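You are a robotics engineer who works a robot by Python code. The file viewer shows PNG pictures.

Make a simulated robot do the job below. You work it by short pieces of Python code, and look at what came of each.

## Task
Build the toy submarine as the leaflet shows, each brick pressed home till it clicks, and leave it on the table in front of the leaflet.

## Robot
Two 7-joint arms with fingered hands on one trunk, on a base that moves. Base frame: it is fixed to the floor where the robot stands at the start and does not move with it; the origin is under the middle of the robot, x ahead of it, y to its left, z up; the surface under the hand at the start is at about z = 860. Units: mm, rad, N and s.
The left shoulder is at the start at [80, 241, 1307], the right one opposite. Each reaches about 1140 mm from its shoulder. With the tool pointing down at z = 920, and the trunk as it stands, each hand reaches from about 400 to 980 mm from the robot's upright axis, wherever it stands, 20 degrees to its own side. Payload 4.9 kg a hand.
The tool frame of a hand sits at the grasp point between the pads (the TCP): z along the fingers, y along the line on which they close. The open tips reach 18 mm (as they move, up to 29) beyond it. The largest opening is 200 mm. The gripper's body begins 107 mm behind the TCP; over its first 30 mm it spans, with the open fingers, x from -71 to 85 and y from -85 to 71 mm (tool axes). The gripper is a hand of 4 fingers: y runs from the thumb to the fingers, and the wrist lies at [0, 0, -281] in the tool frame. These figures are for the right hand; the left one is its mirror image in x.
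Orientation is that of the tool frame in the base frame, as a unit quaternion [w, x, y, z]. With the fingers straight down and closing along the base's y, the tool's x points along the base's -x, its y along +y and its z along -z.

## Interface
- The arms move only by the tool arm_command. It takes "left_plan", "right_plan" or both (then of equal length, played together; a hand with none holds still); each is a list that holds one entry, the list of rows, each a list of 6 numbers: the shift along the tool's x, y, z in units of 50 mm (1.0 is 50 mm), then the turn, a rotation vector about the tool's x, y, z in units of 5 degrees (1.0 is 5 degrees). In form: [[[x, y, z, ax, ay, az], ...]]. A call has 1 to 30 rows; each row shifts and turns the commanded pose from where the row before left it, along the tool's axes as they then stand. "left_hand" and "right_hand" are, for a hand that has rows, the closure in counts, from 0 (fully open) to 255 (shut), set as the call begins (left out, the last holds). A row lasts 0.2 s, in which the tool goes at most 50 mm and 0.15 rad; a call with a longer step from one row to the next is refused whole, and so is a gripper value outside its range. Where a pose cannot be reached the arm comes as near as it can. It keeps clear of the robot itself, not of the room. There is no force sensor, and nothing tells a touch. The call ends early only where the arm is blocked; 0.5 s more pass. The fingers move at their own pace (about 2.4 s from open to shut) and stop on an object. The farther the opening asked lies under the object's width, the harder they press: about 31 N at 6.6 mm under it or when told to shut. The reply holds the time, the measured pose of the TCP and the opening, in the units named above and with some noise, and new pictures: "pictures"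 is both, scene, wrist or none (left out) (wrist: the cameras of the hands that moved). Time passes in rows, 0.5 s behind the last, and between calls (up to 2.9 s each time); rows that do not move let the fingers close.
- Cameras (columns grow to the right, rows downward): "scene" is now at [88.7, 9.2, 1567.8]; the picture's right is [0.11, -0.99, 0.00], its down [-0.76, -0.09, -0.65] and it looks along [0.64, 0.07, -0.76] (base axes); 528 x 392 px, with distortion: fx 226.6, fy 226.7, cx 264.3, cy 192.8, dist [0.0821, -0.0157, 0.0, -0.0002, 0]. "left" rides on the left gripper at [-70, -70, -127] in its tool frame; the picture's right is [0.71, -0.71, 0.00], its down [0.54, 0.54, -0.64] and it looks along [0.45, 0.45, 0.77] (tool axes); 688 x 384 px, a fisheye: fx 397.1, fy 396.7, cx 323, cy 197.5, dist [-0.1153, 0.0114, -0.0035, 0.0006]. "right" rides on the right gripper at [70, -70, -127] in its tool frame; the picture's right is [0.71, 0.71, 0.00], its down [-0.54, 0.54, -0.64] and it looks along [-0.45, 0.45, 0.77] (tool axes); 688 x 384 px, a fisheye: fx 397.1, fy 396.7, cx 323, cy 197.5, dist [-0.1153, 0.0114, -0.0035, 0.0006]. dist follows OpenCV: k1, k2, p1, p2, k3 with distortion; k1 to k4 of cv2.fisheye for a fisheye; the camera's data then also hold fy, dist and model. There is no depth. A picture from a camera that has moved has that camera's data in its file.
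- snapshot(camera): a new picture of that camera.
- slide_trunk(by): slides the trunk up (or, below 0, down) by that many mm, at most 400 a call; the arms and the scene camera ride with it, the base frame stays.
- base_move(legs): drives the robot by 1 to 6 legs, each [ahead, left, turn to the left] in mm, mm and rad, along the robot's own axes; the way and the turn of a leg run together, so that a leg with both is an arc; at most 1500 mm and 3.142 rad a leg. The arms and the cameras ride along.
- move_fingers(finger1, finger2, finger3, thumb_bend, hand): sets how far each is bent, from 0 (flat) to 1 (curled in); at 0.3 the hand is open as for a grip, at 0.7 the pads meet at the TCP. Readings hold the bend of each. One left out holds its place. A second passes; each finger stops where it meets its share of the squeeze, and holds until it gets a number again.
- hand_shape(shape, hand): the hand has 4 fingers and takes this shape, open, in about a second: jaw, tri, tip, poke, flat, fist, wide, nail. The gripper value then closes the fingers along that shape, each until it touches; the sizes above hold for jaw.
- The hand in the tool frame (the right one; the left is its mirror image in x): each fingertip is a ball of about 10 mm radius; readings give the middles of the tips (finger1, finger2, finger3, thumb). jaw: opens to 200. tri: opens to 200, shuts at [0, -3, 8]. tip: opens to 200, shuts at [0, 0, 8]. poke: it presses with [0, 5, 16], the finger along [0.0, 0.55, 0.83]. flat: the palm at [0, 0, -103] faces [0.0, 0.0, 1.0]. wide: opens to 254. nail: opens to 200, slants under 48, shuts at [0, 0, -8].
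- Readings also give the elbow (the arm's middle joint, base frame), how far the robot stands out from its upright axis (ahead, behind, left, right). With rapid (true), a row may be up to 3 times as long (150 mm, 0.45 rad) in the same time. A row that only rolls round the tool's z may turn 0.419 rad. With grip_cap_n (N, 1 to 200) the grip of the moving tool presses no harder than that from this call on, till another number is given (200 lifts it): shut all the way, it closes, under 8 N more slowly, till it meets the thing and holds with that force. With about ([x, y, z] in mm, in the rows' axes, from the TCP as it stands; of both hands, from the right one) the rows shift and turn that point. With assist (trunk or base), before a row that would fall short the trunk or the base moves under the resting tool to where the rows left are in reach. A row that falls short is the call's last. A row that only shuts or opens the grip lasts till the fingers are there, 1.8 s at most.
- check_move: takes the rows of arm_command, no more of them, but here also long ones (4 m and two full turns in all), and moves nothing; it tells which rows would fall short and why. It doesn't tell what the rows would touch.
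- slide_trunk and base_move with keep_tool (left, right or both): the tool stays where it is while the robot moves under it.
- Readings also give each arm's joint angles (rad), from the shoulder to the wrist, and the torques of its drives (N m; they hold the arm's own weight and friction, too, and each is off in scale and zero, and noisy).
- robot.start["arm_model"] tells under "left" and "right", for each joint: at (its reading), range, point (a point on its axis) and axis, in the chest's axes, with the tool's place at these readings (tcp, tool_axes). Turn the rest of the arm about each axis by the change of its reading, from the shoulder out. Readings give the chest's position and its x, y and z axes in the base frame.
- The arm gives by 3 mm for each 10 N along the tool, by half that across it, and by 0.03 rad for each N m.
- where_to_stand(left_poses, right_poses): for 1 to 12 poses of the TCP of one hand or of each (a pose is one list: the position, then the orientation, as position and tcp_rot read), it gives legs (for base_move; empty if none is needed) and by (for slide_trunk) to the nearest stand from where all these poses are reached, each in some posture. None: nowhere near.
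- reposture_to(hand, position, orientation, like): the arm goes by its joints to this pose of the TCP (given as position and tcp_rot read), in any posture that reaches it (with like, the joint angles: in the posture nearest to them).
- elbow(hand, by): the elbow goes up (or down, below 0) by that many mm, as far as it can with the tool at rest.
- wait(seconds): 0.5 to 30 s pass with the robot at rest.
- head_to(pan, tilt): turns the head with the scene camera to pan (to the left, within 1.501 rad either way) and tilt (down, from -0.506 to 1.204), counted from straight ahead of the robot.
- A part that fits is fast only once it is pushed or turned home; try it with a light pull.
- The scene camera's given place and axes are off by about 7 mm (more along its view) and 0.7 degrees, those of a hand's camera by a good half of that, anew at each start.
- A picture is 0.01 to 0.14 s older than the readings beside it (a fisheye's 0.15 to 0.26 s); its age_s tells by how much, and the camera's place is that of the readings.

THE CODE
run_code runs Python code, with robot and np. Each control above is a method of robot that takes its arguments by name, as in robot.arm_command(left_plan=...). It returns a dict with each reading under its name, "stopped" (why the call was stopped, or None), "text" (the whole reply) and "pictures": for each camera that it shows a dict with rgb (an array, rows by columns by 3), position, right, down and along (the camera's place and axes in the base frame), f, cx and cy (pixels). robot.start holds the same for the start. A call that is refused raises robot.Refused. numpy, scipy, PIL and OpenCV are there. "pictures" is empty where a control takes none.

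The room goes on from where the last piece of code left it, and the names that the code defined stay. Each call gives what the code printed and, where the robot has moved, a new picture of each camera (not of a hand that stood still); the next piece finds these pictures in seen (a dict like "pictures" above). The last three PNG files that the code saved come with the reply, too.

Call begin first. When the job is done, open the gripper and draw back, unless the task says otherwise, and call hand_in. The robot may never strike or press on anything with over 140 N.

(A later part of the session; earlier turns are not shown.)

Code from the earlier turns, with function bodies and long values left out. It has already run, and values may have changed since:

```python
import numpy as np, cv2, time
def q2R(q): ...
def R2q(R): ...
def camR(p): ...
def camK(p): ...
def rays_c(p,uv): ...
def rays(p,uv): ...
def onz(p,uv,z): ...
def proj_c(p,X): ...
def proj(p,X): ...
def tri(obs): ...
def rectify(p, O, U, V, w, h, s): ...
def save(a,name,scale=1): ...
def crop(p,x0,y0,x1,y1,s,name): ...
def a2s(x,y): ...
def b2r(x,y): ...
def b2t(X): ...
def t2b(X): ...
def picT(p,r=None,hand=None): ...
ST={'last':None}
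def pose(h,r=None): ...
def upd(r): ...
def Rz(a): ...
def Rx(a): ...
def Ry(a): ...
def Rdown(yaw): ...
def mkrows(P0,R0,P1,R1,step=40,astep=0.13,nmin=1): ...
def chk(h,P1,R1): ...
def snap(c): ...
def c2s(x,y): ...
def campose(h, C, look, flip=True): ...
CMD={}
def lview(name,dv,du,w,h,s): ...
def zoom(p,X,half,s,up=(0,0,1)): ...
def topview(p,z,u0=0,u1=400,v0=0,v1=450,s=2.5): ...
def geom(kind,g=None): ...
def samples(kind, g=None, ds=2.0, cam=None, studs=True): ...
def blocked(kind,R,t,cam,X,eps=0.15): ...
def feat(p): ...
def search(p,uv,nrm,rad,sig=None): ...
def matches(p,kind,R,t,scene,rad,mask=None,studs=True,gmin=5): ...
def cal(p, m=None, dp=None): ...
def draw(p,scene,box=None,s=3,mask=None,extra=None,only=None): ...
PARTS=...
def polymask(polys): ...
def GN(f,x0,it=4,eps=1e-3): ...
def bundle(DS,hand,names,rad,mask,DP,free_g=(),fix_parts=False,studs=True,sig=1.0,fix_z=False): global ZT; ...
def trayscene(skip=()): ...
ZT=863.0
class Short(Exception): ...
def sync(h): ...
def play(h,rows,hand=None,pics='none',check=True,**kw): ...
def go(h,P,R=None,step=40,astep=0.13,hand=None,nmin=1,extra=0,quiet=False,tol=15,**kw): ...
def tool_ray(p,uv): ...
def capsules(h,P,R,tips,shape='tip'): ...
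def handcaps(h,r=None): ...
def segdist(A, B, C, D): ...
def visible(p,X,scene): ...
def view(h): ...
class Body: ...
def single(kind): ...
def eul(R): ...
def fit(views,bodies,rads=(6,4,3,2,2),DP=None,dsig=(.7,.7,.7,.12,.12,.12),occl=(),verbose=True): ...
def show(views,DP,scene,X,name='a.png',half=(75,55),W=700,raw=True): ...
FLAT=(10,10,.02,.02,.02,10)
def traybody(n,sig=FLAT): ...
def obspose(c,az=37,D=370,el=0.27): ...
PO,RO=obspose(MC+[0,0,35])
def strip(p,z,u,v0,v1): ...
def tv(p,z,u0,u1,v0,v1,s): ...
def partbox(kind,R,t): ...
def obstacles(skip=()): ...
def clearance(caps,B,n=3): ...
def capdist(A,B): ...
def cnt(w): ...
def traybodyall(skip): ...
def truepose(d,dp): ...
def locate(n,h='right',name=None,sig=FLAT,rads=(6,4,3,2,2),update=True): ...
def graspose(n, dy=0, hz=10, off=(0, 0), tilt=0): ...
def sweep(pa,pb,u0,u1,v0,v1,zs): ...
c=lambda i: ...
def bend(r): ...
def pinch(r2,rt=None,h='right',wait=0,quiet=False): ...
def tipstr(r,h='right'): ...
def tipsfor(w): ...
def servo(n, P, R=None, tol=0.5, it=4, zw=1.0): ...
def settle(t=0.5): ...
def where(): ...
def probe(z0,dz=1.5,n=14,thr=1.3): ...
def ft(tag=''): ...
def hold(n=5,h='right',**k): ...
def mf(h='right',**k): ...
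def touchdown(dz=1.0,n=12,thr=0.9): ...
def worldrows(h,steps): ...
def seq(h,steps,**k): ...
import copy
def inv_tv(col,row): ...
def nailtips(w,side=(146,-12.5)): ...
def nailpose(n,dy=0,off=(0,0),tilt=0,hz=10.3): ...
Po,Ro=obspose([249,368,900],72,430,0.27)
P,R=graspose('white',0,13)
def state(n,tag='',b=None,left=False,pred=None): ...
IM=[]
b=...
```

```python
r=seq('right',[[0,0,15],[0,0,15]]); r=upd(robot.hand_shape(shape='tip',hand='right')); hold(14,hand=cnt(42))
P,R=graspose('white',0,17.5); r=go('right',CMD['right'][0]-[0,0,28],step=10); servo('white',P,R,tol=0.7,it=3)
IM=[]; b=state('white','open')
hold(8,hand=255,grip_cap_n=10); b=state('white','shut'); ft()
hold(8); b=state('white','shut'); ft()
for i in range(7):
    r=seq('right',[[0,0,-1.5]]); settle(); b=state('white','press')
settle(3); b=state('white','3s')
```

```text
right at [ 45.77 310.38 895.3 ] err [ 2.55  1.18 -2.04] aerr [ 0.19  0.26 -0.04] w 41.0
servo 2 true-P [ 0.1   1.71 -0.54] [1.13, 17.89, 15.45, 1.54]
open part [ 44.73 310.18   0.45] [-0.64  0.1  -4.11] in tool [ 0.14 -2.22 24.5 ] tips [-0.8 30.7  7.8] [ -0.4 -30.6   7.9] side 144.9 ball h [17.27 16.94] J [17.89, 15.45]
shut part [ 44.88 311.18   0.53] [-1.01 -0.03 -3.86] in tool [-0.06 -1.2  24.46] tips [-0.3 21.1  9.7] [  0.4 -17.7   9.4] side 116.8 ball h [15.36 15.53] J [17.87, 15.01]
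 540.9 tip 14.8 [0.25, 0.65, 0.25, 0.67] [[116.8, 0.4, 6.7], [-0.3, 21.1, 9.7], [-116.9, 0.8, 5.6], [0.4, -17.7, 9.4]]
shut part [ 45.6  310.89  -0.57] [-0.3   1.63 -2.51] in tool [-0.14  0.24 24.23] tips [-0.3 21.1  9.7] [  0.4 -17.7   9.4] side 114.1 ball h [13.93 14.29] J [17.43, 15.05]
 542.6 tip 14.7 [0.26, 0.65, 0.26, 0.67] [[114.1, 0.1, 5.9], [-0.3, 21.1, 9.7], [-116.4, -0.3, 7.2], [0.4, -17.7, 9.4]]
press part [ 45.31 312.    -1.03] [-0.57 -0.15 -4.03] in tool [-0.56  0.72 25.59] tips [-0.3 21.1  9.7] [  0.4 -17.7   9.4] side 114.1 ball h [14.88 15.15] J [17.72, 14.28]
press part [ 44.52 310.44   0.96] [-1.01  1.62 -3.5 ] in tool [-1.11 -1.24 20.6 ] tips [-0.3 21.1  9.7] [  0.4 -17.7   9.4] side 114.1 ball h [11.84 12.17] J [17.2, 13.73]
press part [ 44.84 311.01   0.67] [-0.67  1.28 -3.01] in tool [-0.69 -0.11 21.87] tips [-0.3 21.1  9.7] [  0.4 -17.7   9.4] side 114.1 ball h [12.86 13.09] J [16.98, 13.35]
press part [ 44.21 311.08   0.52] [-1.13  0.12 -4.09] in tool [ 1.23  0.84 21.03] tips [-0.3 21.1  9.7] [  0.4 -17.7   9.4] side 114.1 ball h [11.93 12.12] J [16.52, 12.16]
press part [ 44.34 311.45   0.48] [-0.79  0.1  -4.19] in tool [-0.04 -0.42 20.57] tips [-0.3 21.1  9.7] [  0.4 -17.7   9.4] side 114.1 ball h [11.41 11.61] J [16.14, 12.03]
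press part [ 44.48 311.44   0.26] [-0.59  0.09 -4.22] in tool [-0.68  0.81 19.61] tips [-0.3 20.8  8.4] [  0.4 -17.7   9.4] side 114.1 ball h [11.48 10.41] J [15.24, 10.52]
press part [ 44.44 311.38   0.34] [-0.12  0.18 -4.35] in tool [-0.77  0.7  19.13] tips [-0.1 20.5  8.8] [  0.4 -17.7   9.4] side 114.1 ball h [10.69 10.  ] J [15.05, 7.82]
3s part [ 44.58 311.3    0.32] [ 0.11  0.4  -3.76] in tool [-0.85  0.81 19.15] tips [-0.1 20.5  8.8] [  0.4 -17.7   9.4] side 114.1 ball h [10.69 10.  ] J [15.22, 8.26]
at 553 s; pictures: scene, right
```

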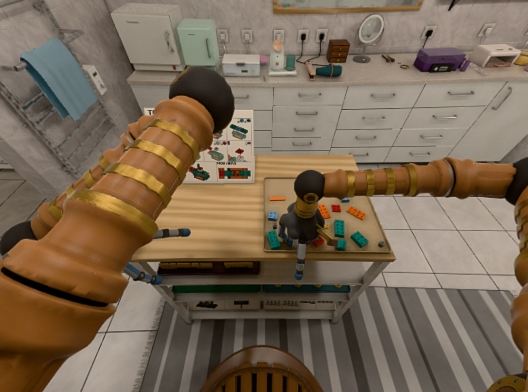

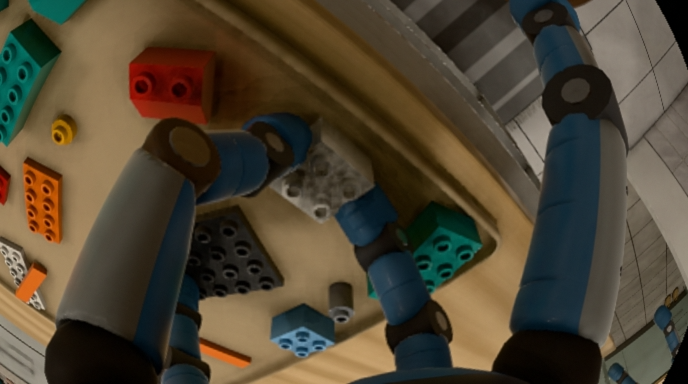

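```python
src=r'''
def handfix(vs,skip):
    return fit(vs,[traybodyall(skip)],(8,6,4,3,2,2),verbose=False)
def where(skip=()):
    d=view('right'); return truepose(d,handfix([d],skip)[0])
def state(n,tag='',b=None,left=False,pred=None,rads=None):
    d=view('right'); vs=[d]+([view('left')] if left else [])
    DPv=handfix(vs,[n]); Pt,Rt=truepose(d,DPv[0])
    if b is None: b=traybody(n,(2,2,2,4,3,3))
    if pred is not None: b=Body(b.parts,Rt@pred[1],Pt+Rt@pred[0],(3,3,3,5,5,5),n)
    DPv=fit(vs,[b,traybodyall([n])],rads or ((6,5,4,3,2,2) if pred is not None else (4,3,2,2)),DP=DPv,verbose=False); Pt,Rt=truepose(d,DPv[0]); r=ST['last']
    print(tag,'part',b.t-[0,0,ZT],eul(b.R),'in tool',(b.t-Pt)@Rt,'tips',d['tips'][1],d['tips'][3],'side',d['tips'][0][0],'ball h',((Pt+d['tips']@Rt.T)[[1,3],2]-ZT),'J',r['right_joint torques'][1:3])
    ims=[zoom(cal(vs[0],dp=DPv[0]),b.t,(45,30),7)]+([zoom(cal(vs[1],dp=DPv[1]),b.t+[0,0,12],(45,30),7)] if left else [])
    IM.append(np.hstack(ims)); ST['st']=(vs,DPv,b); b.grip=((b.t-Pt)@Rt,Rt.T@b.R); return b
def zoom(p,X,half,s,up=(0,0,1)):
    X=np.array(X,float); a=X-p['position']; a/=np.linalg.norm(a); r_=np.cross(a,up); r_/=np.linalg.norm(r_); d=np.cross(a,r_)
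    hw,hh=(half,half) if np.isscalar(half) else half
    return rectify(p,X-r_*hw-d*hh,r_,d,2*hw,2*hh,s)
def locate(n,h='right',name=None,sig=FLAT,rads=(7,5,4,3,2,2),update=True):
    d=view(h); b=traybody(n,sig); DPv=handfix([d],[n]); bs=[b,traybodyall([n])]
    DPv=fit([d],bs,rads,DP=DPv); P,R=truepose(d,DPv[0]); old=np.array(PARTS[n][1:]); e=eul(b.R)
    if update: PARTS[n][1:]=[b.t[0],b.t[1],e[2]]
    print(n,'at',b.t,e,'moved',np.r_[b.t[:2],e[2]]-old,'| hand -cmd',P-CMD[h][0],'dp',DPv[0])
    if name: show([d],DPv,sum([x.scene() for x in bs],[]),b.t,name)
    ST['loc']=(d,DPv,b)
    return P,R,b
'''
open('h13.py','w').write(src); exec(src)
r=seq('right',[[0,0,3],[0,0,3]]); hold(6,hand=cnt(44),grip_cap_n=200); r=seq('right',[[0,0,15]]*3); settle(); locate('white')
r=go('right',[250,330,960],Rdown(-88)); r=upd(robot.hand_shape(shape='nail',hand='right')); hold(15,hand=cnt(26))
r=go('left',Po,Ro)
P,R=nailpose('tileA',-180,hz=8.3); r=go('right',P+[0,0,25],R); settle(); locate('tileA'); P,R=nailpose('tileA',-180,hz=8.3)
servo('tileA',P+[0,0,3],R,tol=0.7,zw=0.5)
touchdown(); settle(); IM=[]; b=state('tileA','down',left=True)
hold(6,hand=cnt(14.5)); b=state('tileA','14.5',left=True); ft()
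r=seq('right',[[0,0,2]]*4); settle(); b2=state('tileA','lift flat?',left=True); b3=state('tileA','lift held?',b,left=True,pred=b.grip); ft()
save(np.vstack(IM[:3]),'a.png')
```

```text
fit {('r0', 'white'): (113, 0.18), ('r0', 'tray'): (1348, 0.22)}
white at [ 44.87 310.65 865.5 ] [-0.   -0.   -4.12] moved [-0.15  0.08 -0.22] | hand -cmd [ 3.6   1.61 -0.66] dp [ 0.9  -0.61  0.64 -0.06  0.06 -0.07]
right at [252.47 332.84 957.1 ] err [ 2.47  2.84 -2.9 ] aerr [-0.1   0.48 -0.33] w 43.4
left at [170.95 618.72 963.1 ] err [ 2.67  2.27 -1.62] aerr [ 0.53 -0.32 -0.25] w 199.9
right at [251.   372.18 886.7 ] err [ 1.62  1.83 -4.1 ] aerr [-0.25  0.44 -0.17] w 26.8
fit {('r0', 'tileA'): (79, 0.12), ('r0', 'tray'): (478, 0.41)}
tileA at [249.59 370.57 865.5 ] [-0.    0.   92.05] moved [0.2  0.23 0.04] | hand -cmd [ 1.17  1.48 -3.65] dp [-0.46 -0.04  0.25  0.07  0.12 -0.04]
servo 2 true-P [-0.59  0.47  0.75] [1.33, 23.29, 17.17, 0.32]
touchdown after 4.0 dT [0.56 0.98 1.01 0.43]
down part [249.53 370.66   0.1 ] [-0.31  0.49 91.73] in tool [ 0.46 -2.26  1.29] tips [ 0.  22.9 -8.5] [ -0.3 -23.6  -8.2] side 145.2 ball h [9.64 9.8 ] J [22.53, 16.16]
14.5 part [251.64 370.55  -0.08] [ 0.44  0.29 91.96] in tool [-0.15  0.39  3.49] tips [  0.4  15.8 -10. ] [ -0.7 -17.   -7.6] side 144.1 ball h [13.35 11.08] J [20.92, 14.0]
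 578.5 nail 16.7 [0.0, 0.73, 0.0, 0.62] [[144.1, -0.4, -10.5], [0.4, 15.8, -10.0], [-143.0, -0.2, -10.9], [-0.7, -17.0, -7.6]]
lift flat? part [251.08 370.92   0.22] [-0.02  0.49 90.87] in tool [ 0.65 -0.65  7.98] tips [-0.1 16.1 -8. ] [ -0.7 -17.   -7.6] side 142.8 ball h [16.06 15.95] J [23.03, 17.26]
lift held? part [251.42 373.02   4.97] [-2.64 -3.44 91.42] in tool [ 2.64 -0.27  3.47] tips [-0.1 16.1 -8. ] [ -0.7 -17.   -7.6] side 142.8 ball h [16.29 16.2 ] J [23.03, 17.26]
 580.4 nail 15.2 [0.0, 0.72, 0.0, 0.62] [[142.8, 0.2, -11.2], [-0.1, 16.1, -8.0], [-143.0, -0.2, -10.9], [-0.7, -17.0, -7.6]]
at 580 s; pictures: scene, right, left, a.png
```

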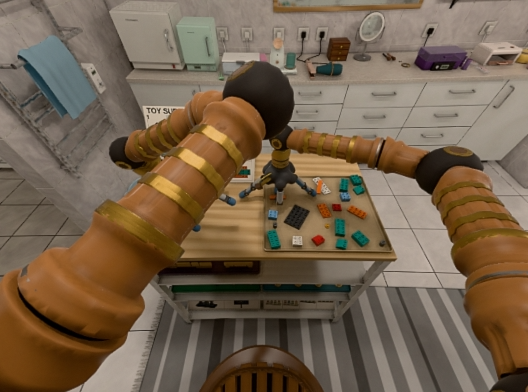

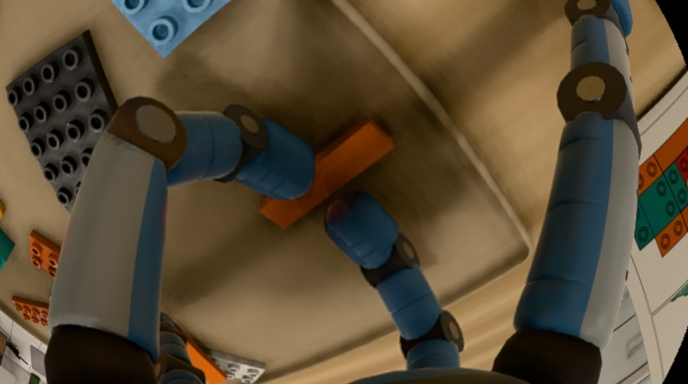

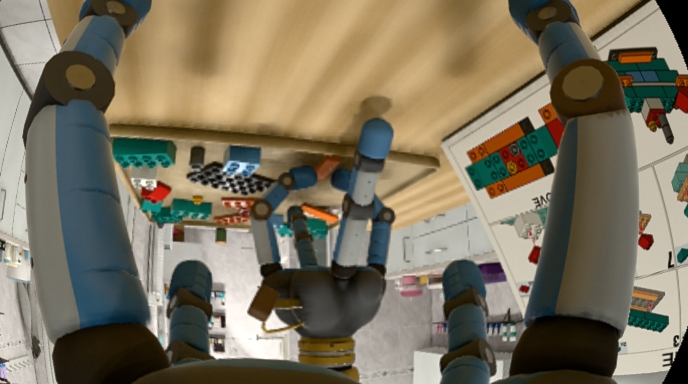

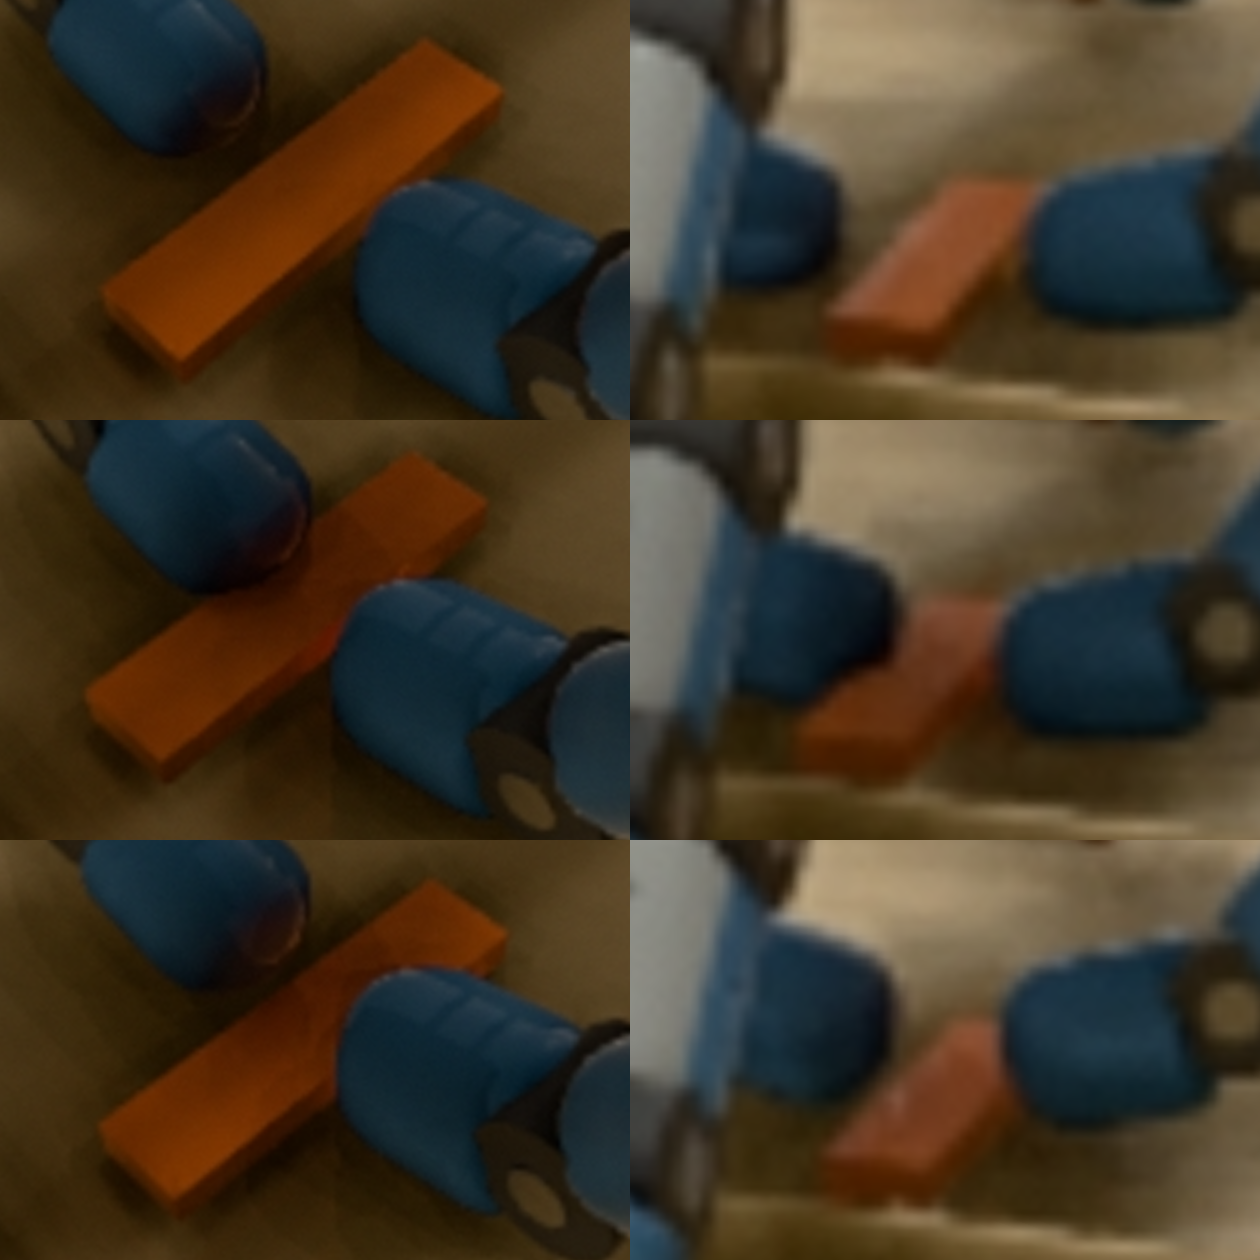

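```python
vs,DPv,b=ST['st']; 
save(draw(cal(vs[0],dp=DPv[0]),trayscene(),s=2),'a.png')
hold(5,hand=cnt(30)); r=seq('right',[[0,0,15]]*3); r=go('left',PO,RO)
r=upd(robot.hand_shape(shape='tip',hand='right')); hold(3,hand=0)
def survey(plan):
    global SV,SDP
    SV=[]
    for u,v,z,yw in plan:
        go('right',[u,v,z],Rdown(yw),quiet=True); settle(); SV.append(view('right'))
    old=copy.deepcopy(PARTS); bs=[traybody(n,(5,5,.02,.02,.02,5)) for n in PARTS]
    SDP=fit(SV,bs,(8,6,4,3,2,2),verbose=False)
    for b in bs:
        PARTS[b.name][1:]=[b.t[0],b.t[1],eul(b.R)[2] if b.name[:4] not in ('grey','yell') else 0.]
        print(b.name,np.array(PARTS[b.name][1:]),np.array(PARTS[b.name][1:])-old[b.name][1:])
survey([(200,330,950,-45),(130,330,950,45),(130,170,950,45),(130,120,950,-90),(280,120,950,-90),(250,280,950,-135)])
```

```text
left at [  7.44 764.46 943.7 ] err [-0.19  2.1  -0.38] aerr [ 0.52 -0.2  -0.03] w 199.9
tileA [251.29 370.74  91.22] [ 1.7   0.17 -0.83]
orA [183.93 193.16  12.09] [0.23 0.23 0.01]
orB [177.88  69.57  50.16] [ 0.22  0.16 -0.05]
rplate [200.27 141.36  -3.92] [0.18 0.21 0.02]
yellow [113.86 194.52   0.  ] [ 0.28  0.12 -0.32]
blueA [156.72 391.95  -7.39] [ 0.34  0.02 -0.02]
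greyA [111.28 385.17   0.  ] [ 0.41  0.01 -0.09]
white [ 45.45 310.71  -3.82] [0.58 0.06 0.29]
rslope [ 53.59 238.6   29.96] [ 0.36  0.22 -0.07]
tslA [ 37.84 161.97  66.75] [ 0.33  0.24 -0.26]
t24B [103.31 152.7  -11.09] [ 0.27  0.18 -0.05]
t23A [59.62 93.53 31.45] [0.36 0.06 0.13]
greyB [42.03 25.11  0.  ] [0.32 0.14 0.02]
blueB [247.97 100.07   3.17] [ 0.2   0.21 -0.02]
t24C [311.5   89.53 -16.07] [0.18 0.3  0.15]
tslB [286.57  34.95 109.11] [ 0.25  0.22 -0.09]
t23B [343.29  33.02   8.17] [0.21 0.28 0.32]
wplate [316.73 181.08  21.8 ] [0.23 0.21 0.12]
black [151.19 303.01 -30.85] [0.51 2.46 0.16]
t24A [ 53.77 392.07  13.66] [ 0.55 -0.15  0.07]
at 603 s; pictures: scene, right, left, a.png
```

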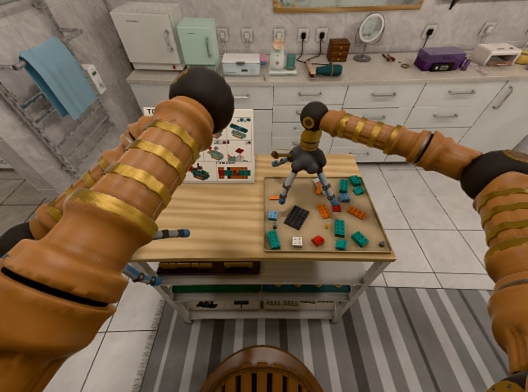

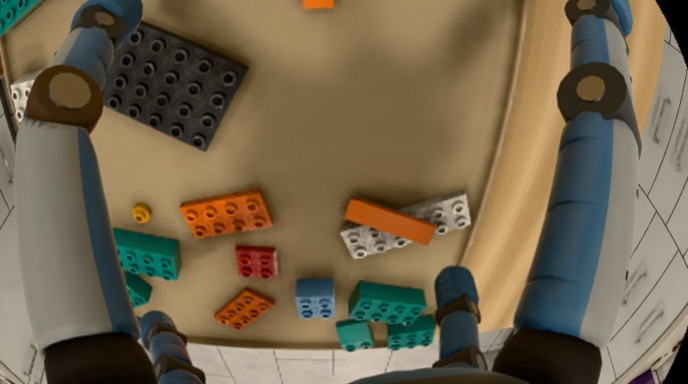

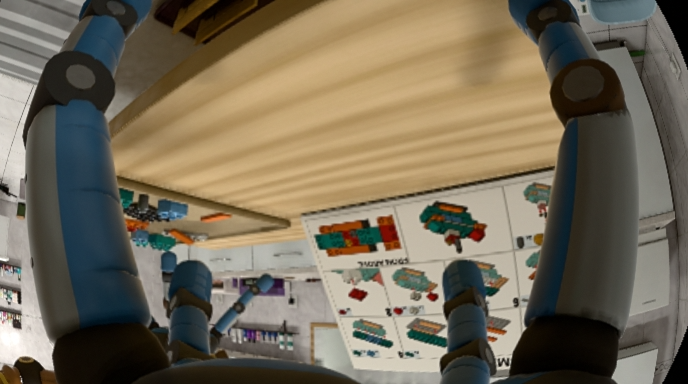

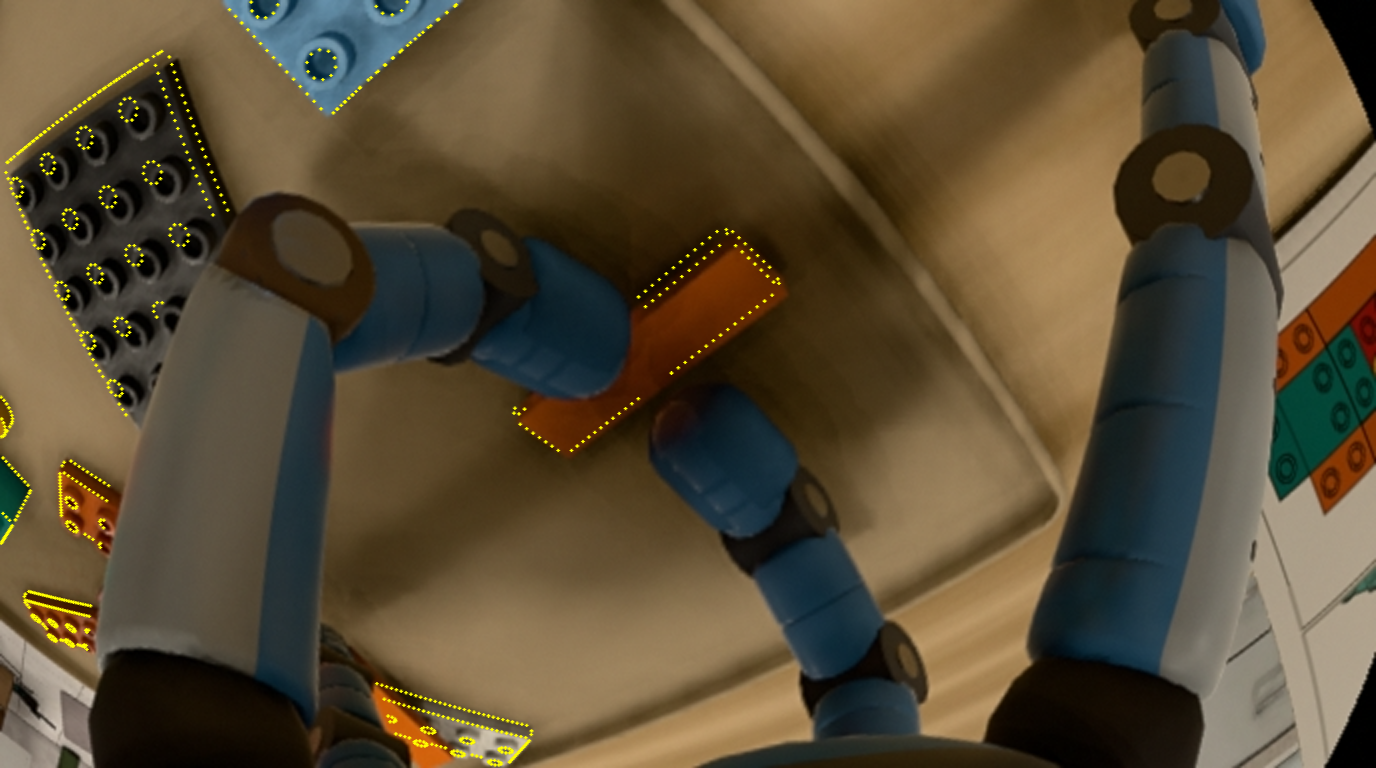

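```python
src=r'''
def partres(d,dp,skip=()):
    p=cal(d,dp=dp); sc=trayscene(); out={}
    for n,(k,u,v,y) in PARTS.items():
        if n in skip: continue
        m=matches(p,k,Rz(y),np.array([u,v,ZT]),sc,4,None,studs=False)
        if m is not None and (m['w']>.5).sum()>25: out[n]=float(np.median(abs(m['d'][m['w']>.5])))
    return out
def servo(n,P,R=None,tol=0.5,it=4,zw=1.0,zr=None):
    for k in range(it):
        settle(); d=view('right'); dp=handfix([d],())[0]; Pt,Rt=truepose(d,dp); e=P-Pt
        if np.abs(e*[1,1,zw]).max()<tol: break
        if k==it-1: break
        go('right',CMD['right'][0]+e*(1 if np.linalg.norm(e)>3 else 0.6),R,step=8,quiet=True)
    bad={a:round(b,1) for a,b in partres(d,dp).items() if b>0.7}
    print('servo',k,'true-P',Pt-P,ST['last']['right_joint torques'][:4],'misfit',bad); return Pt,Rt
'''
open('h14.py','w').write(src); exec(src)
r=go('right',[250,330,960],Rdown(-88)); r=upd(robot.hand_shape(shape='nail',hand='right')); hold(15,hand=cnt(23))
r=go('left',Po,Ro)
P,R=nailpose('tileA',-180,hz=8.8); r=go('right',P+[0,0,20],R); servo('tileA',P+[0,0,4],R,tol=1,it=3)
servo('tileA',P,R,tol=0.7,zw=2,it=8)
IM=[]; b=state('tileA','down',left=True)
hold(5,hand=cnt(13.5)); b=state('tileA','13.5',left=True); ft()
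```

```text
right at [252.23 333.17 957.7 ] err [ 2.23  3.17 -2.3 ] aerr [-0.29  0.19 -0.33] w 198.9
left at [170.62 619.02 964.9 ] err [2.34 2.57 0.18] aerr [ 0.76 -0.07 -0.14] w 199.9
right at [256.73 373.71 883.6 ] err [ 5.44  2.97 -2.7 ] aerr [-0.32  0.35 -0.12] w 24.1
servo 2 true-P [ 0.13 -1.53 -0.69] [1.43, 22.91, 17.11, 1.28] misfit {}
servo 7 true-P [-0.02 -1.69 -0.59] [1.17, 22.53, 16.19, 1.05] misfit {}
down part [251.59 371.1    0.29] [-0.44  0.36 90.97] in tool [1.62 0.26 0.43] tips [ 0.4 21.6 -7.9] [ -0.2 -22.2  -8.4] side 146.3 ball h [8.48 9.26] J [22.53, 16.19]
13.5 part [251.75 371.09   0.3 ] [-0.26  0.4  90.74] in tool [1.63 0.46 0.65] tips [-0.2 16.5 -8.4] [ -0.5 -15.9  -7.6] side 144.8 ball h [9.26 8.66] J [22.28, 16.09]
 626.7 nail 13.1 [0.0, 0.72, 0.0, 0.62] [[144.8, 0.3, -12.8], [-0.2, 16.5, -8.4], [-146.3, -0.1, -13.4], [-0.5, -15.9, -7.6]]
at 627 s; pictures: scene, right, left
```

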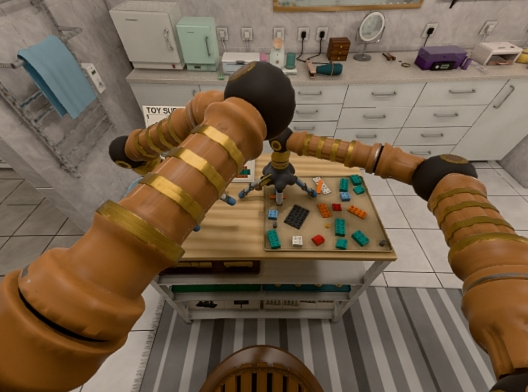

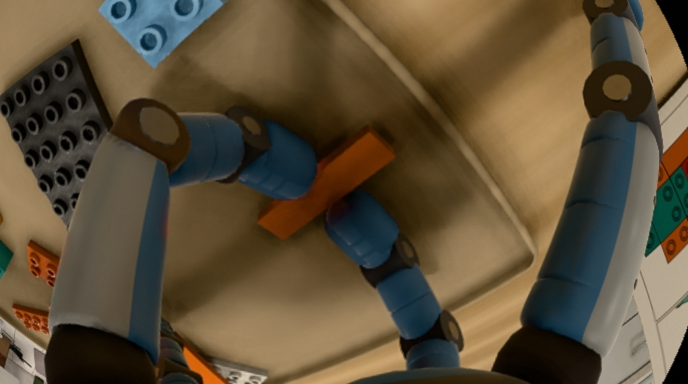

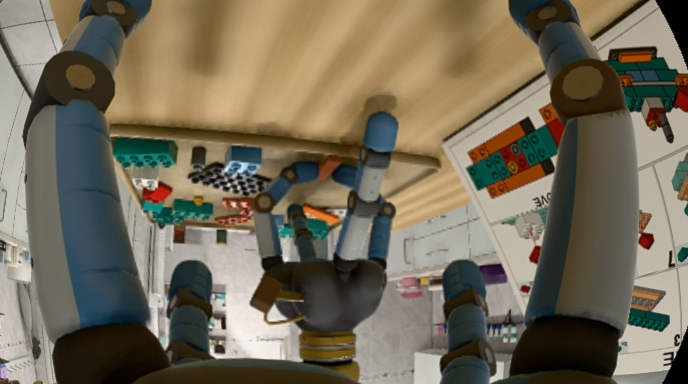

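```python
def heldtest(n,b,left=True):
    b2=state(n,'  as flat',left=left); b3=state(n,'  as held',b,left=left,pred=b.grip); IM.pop(); return b3
r=seq('right',[[0,0,2]]*4); settle(); b3=heldtest('tileA',b); ft()
save(np.vstack(IM[-2:]),'a.png')
```

```text
as flat part [251.61 370.93   0.09] [-0.1   0.4  90.79] in tool [3.06 0.02 6.  ] tips [-0.2 16.5 -8.4] [ -0.5 -15.9  -7.6] side 144.8 ball h [14.41 13.79] J [23.07, 17.04]
  as held part [251.51 371.23   3.07] [ 1.44 -5.31 90.42] in tool [ 3.4  -0.08  2.98] tips [-0.2 16.5 -8.4] [ -0.5 -15.9  -7.6] side 144.8 ball h [14.37 13.74] J [23.07, 17.04]
 628.2 nail 13.1 [0.0, 0.72, 0.0, 0.62] [[144.8, 0.3, -12.8], [-0.2, 16.5, -8.4], [-146.3, -0.1, -13.4], [-0.5, -15.9, -7.6]]
at 628 s; pictures: scene, right, a.png
```

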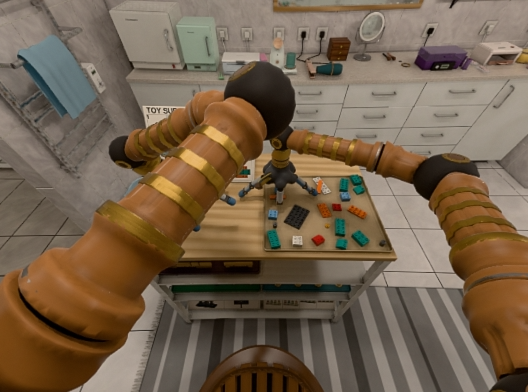

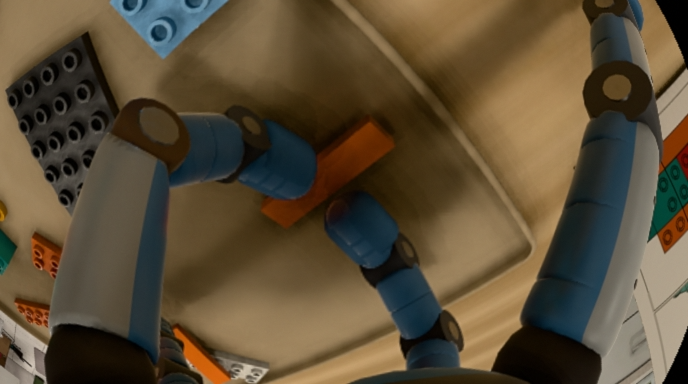

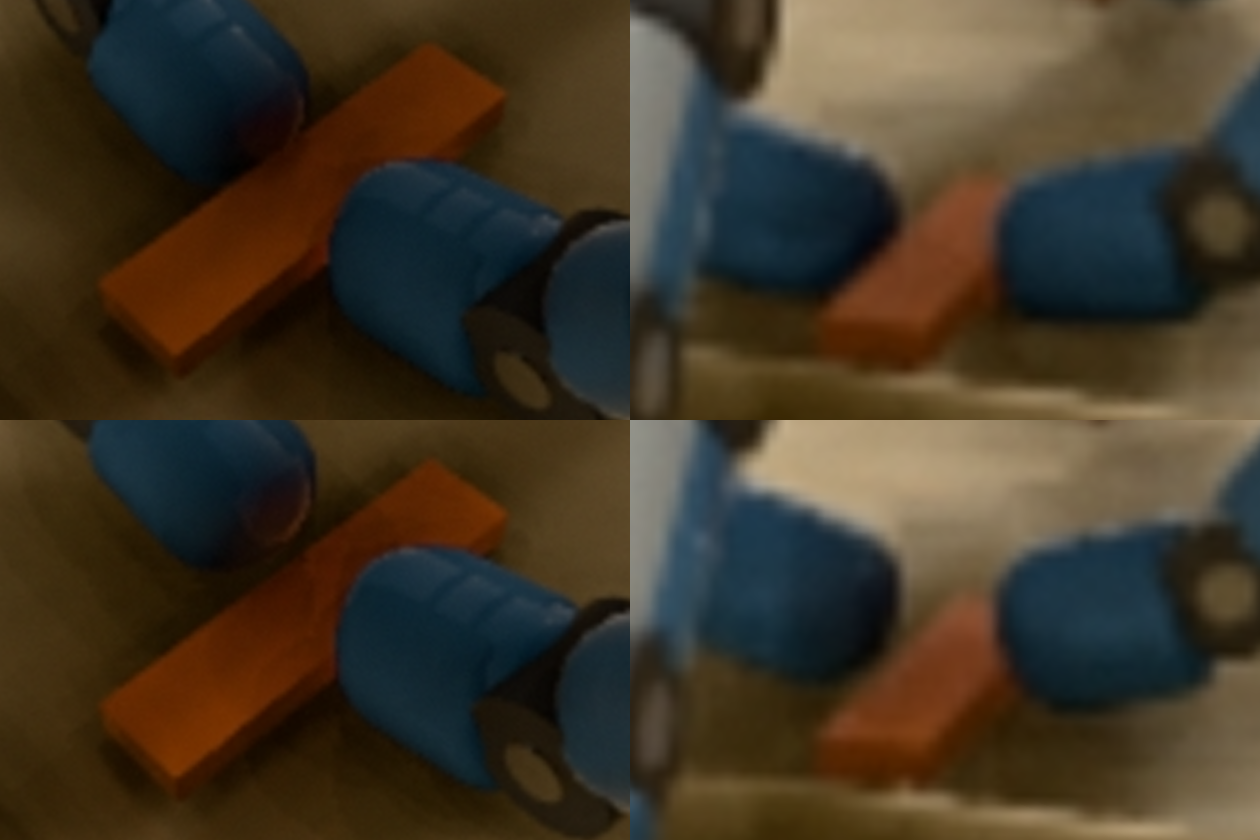

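```python
hold(3,hand=cnt(21)); 
r=seq('right',[[0,0,-2]]*4); settle(); IM=[]; b=state('tileA','down',left=True)
hold(5,hand=cnt(10)); b=state('tileA','10',left=True); ft()
r=seq('right',[[0,0,2]]*4); settle(); b3=heldtest('tileA',b); ft()
save(np.vstack(IM[-2:]),'a.png')
```

```text
down part [251.66 370.87   0.06] [-0.4   0.28 90.87] in tool [ 0.41 -0.79  0.63] tips [-0.2 19.5 -8.4] [ -0.8 -20.5  -7.9] side 144.8 ball h [9.   8.69] J [22.25, 15.85]
10 part [251.73 371.29  -0.14] [-0.2   0.54 91.36] in tool [ 2.44 -0.69  3.68] tips [ 0.1 13.1 -9.6] [  0.7 -14.2  -7.9] side 146.4 ball h [13.1  11.49] J [20.89, 13.99]
 632.3 nail 10.7 [0.0, 0.74, 0.0, 0.63] [[146.4, -0.2, -12.9], [0.1, 13.1, -9.6], [-143.4, 0.0, -9.2], [0.7, -14.2, -7.9]]
  as flat part [251.43 371.51   0.06] [-0.08  0.35 91.  ] in tool [ 2.57 -1.16  7.25] tips [ 0.2 14.5 -6.8] [  0.7 -14.2  -7.9] side 146.4 ball h [14.04 15.28] J [23.18, 17.32]
  as held part [251.5  371.39  -0.  ] [-0.34  0.29 90.97] in tool [ 2.42 -1.1   7.36] tips [ 0.2 14.5 -6.8] [  0.7 -14.2  -7.9] side 146.4 ball h [14.08 15.32] J [23.18, 17.32]
 634.7 nail 9.9 [0.0, 0.73, 0.0, 0.63] [[146.4, -0.2, -12.9], [0.2, 14.5, -6.8], [-145.9, 0.2, -14.2], [0.7, -14.2, -7.9]]
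at 635 s; pictures: scene, right, a.png
```

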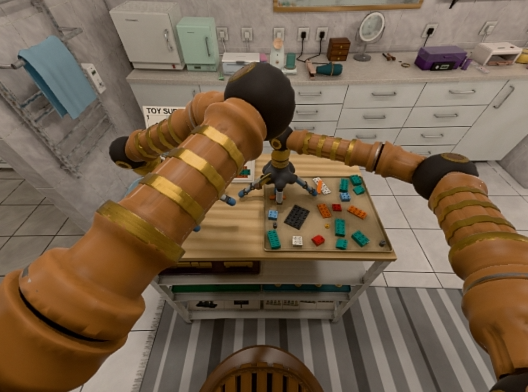

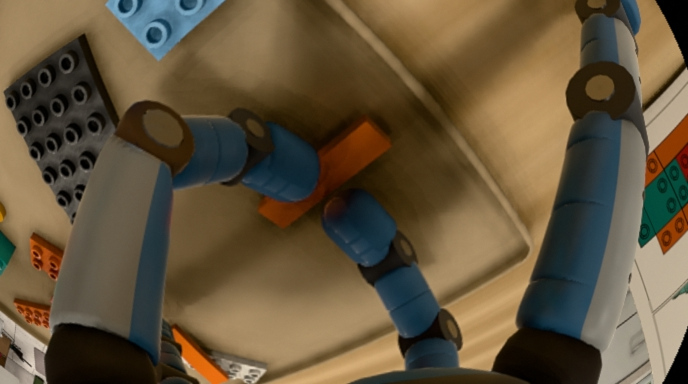

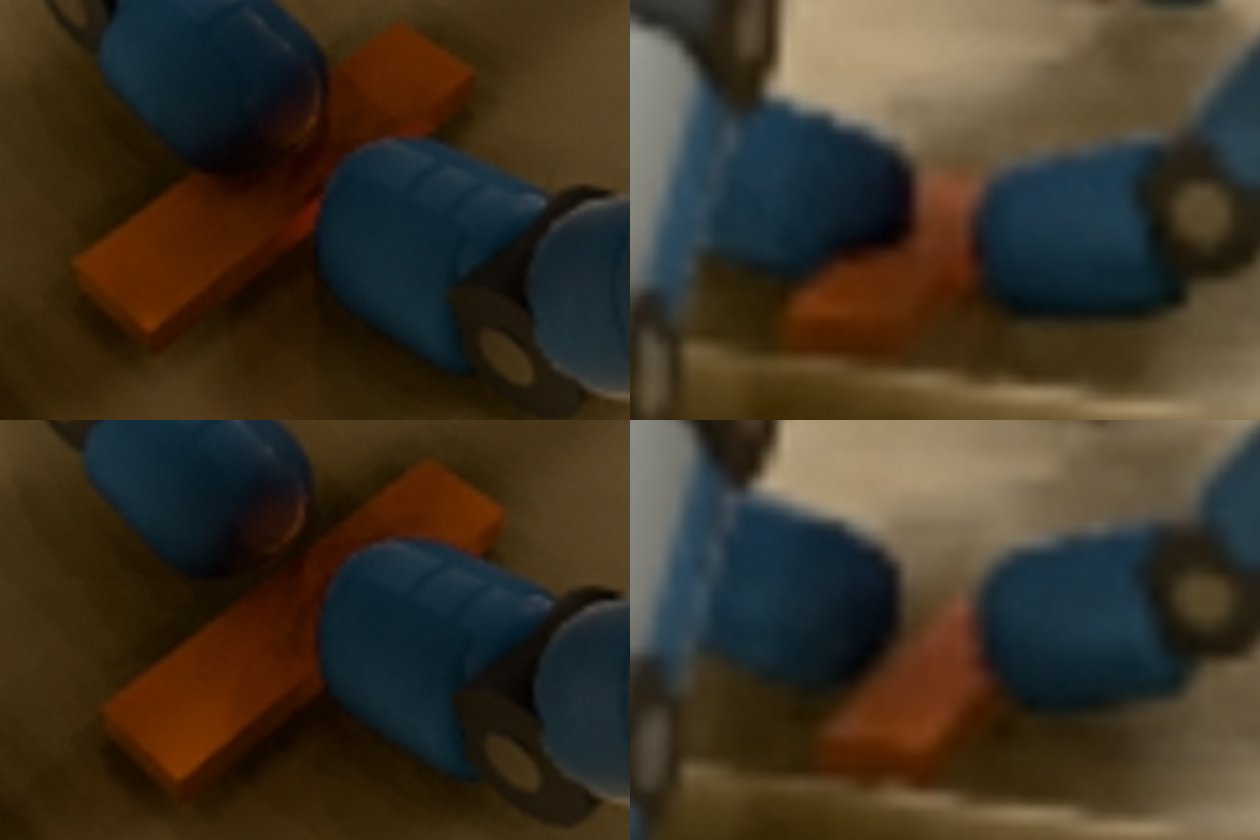

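```python
hold(4,hand=cnt(23)); r=seq('right',[[0,0,4]]); settle(); locate('tileA')
P,R=nailpose('tileA',-180,hz=8.5); servo('tileA',P+[0,0,2.5],R,tol=0.6,zw=0.4,it=6)
touchdown(dz=1.2,thr=4.5,n=14); settle(); IM=[]; b=state('tileA','down',left=True)
hold(4,hand=cnt(4)); ft(); d1=view('right'); 
b=traybody('tileA',(5,5,3,10,5,5)); b=state('tileA','4',b,left=True,rads=(10,8,6,4,3,2,2)); ft()
save(np.vstack(IM[-2:]),'a.png')
```

```text
fit {('r0', 'tileA'): (85, 0.1), ('r0', 'tray'): (451, 0.26)}
tileA at [251.33 371.31 865.5 ] [ 0.    0.   91.19] moved [ 0.03  0.57 -0.03] | hand -cmd [ 4.32  0.87 -3.13] dp [ 0.65 -0.21  0.06 -0.08  0.02  0.01]
servo 2 true-P [ 0.43 -0.34 -0.42] [1.29, 22.93, 17.01, 0.94] misfit {}
touchdown after 9.6 dT [-1.15  3.52  4.76  1.27]
down part [250.36 372.77   0.08] [ 0.62 -1.79 90.9 ] in tool [ 1.    0.98 -2.91] tips [  0.   16.4 -10.8] [ -0.3 -17.4 -12.1] side 138.5 ball h [7.94 9.31] J [20.0, 12.05]
 645.8 nail 6.3 [0.14, 0.78, 0.18, 0.95] [[131.9, 1.0, -0.7], [0.2, 3.9, -15.0], [-128.3, 0.0, -1.5], [-0.7, -6.2, -14.5]]
4 part [246.44 370.15   0.57] [  1.76 -13.15  89.43] in tool [-2.59 -4.84  1.74] tips [  0.2   3.9 -15. ] [ -0.7  -6.2 -14.5] side 131.9 ball h [17.28 16.79] J [16.0, 6.19]
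 645.8 nail 6.3 [0.14, 0.78, 0.18, 0.95] [[131.9, 1.0, -0.7], [0.2, 3.9, -15.0], [-128.3, 0.0, -1.5], [-0.7, -6.2, -14.5]]
at 646 s; pictures: scene, right, a.png
```

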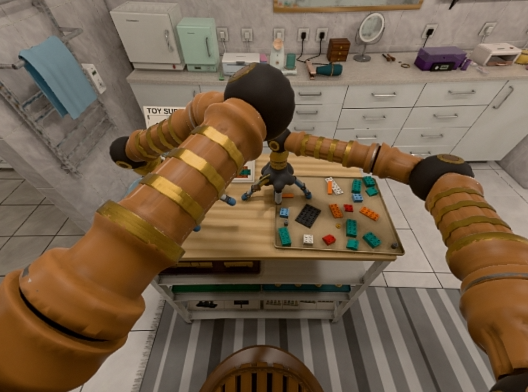

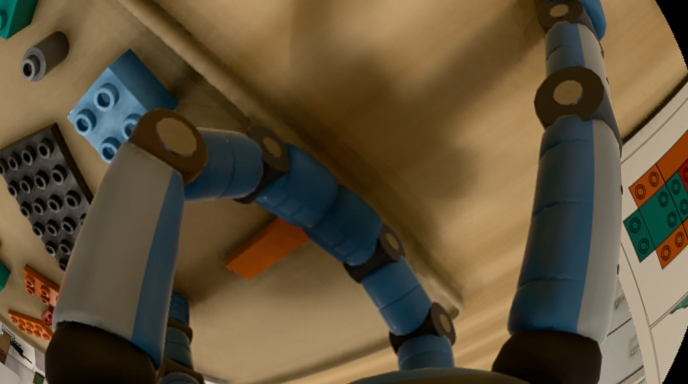

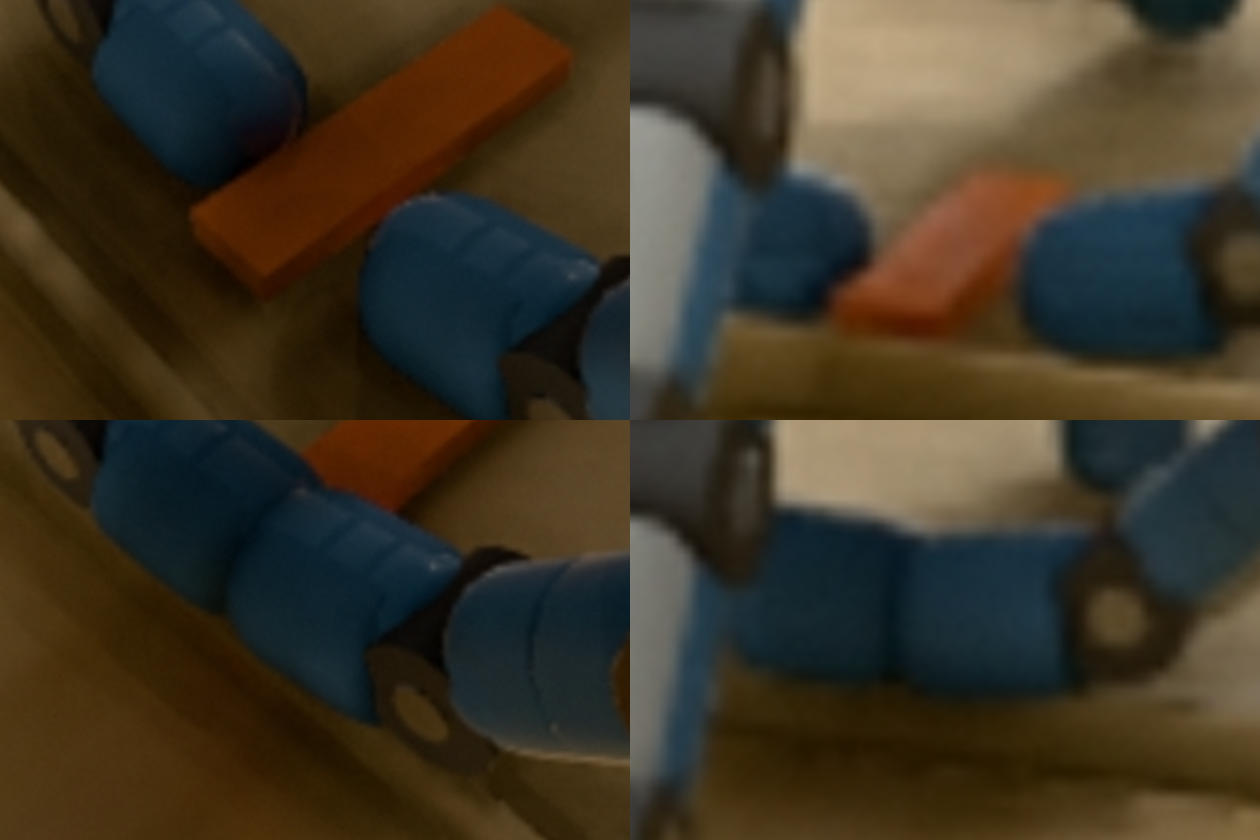

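```python
r=seq('right',[[0,0,6],[0,0,6],[0,0,4]]); settle(); ft(); print(r['right_joint torques'],pose('right')[0]); da=view('right')
r=seq('right',[[0,0,6],[0,0,6]]); settle(); ft(); db=view('right')
save(np.hstack([da['rgb'],db['rgb']]),'a.png',1.2)
```

```text
647.5 nail 4.9 [0.0, 0.74, 0.0, 0.64] [[145.2, -0.5, -13.1], [-0.2, 10.8, -8.0], [-145.7, 0.0, -12.9], [-0.6, -12.0, -7.9]]
[0.89, 23.49, 16.87, 0.79, 0.49, 0.15, -0.12] [250.32 370.32 875.4 ]
 649.1 nail 4.6 [0.0, 0.74, 0.0, 0.64] [[145.2, -0.5, -13.1], [0.3, 11.9, -7.7], [-145.7, 0.0, -12.9], [-0.6, -12.0, -7.9]]
at 649 s; pictures: scene, right, a.png
```

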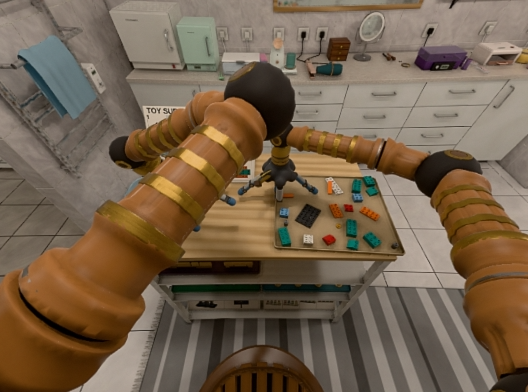

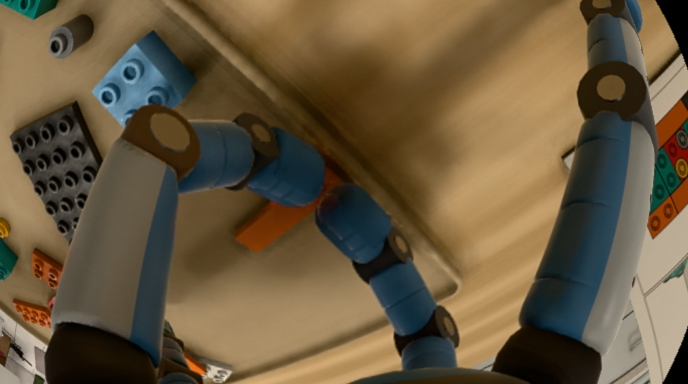

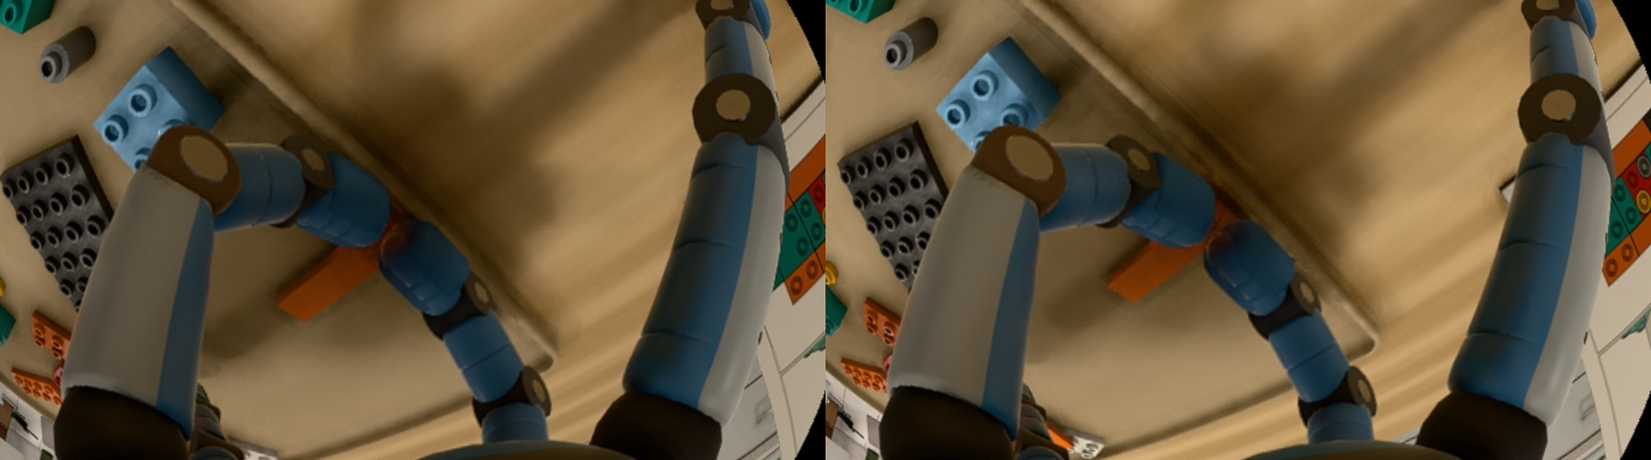

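```python
r=seq('right',[[0,0,20]]*3); r=go('left',PO,RO,quiet=True)
r=upd(robot.hand_shape(shape='tip',hand='right')); hold(3,hand=0)
SV=[]
for u,v,z,yw in [(200,290,970,-45),(130,290,970,45),(130,130,970,45),(130,90,970,-90),(280,90,970,-90),(230,240,970,-135)]:
    go('right',[u,v,z],Rdown(yw),quiet=True); settle(); SV.append(view('right'))
save(np.vstack([np.hstack([tv(cal(SV[i]),874,-20,400,-80,450,1.6) for i in j]) for j in ((0,1),(3,4))]),'a.png')
```

```text
at 670 s; pictures: scene, right, left, a.png
```

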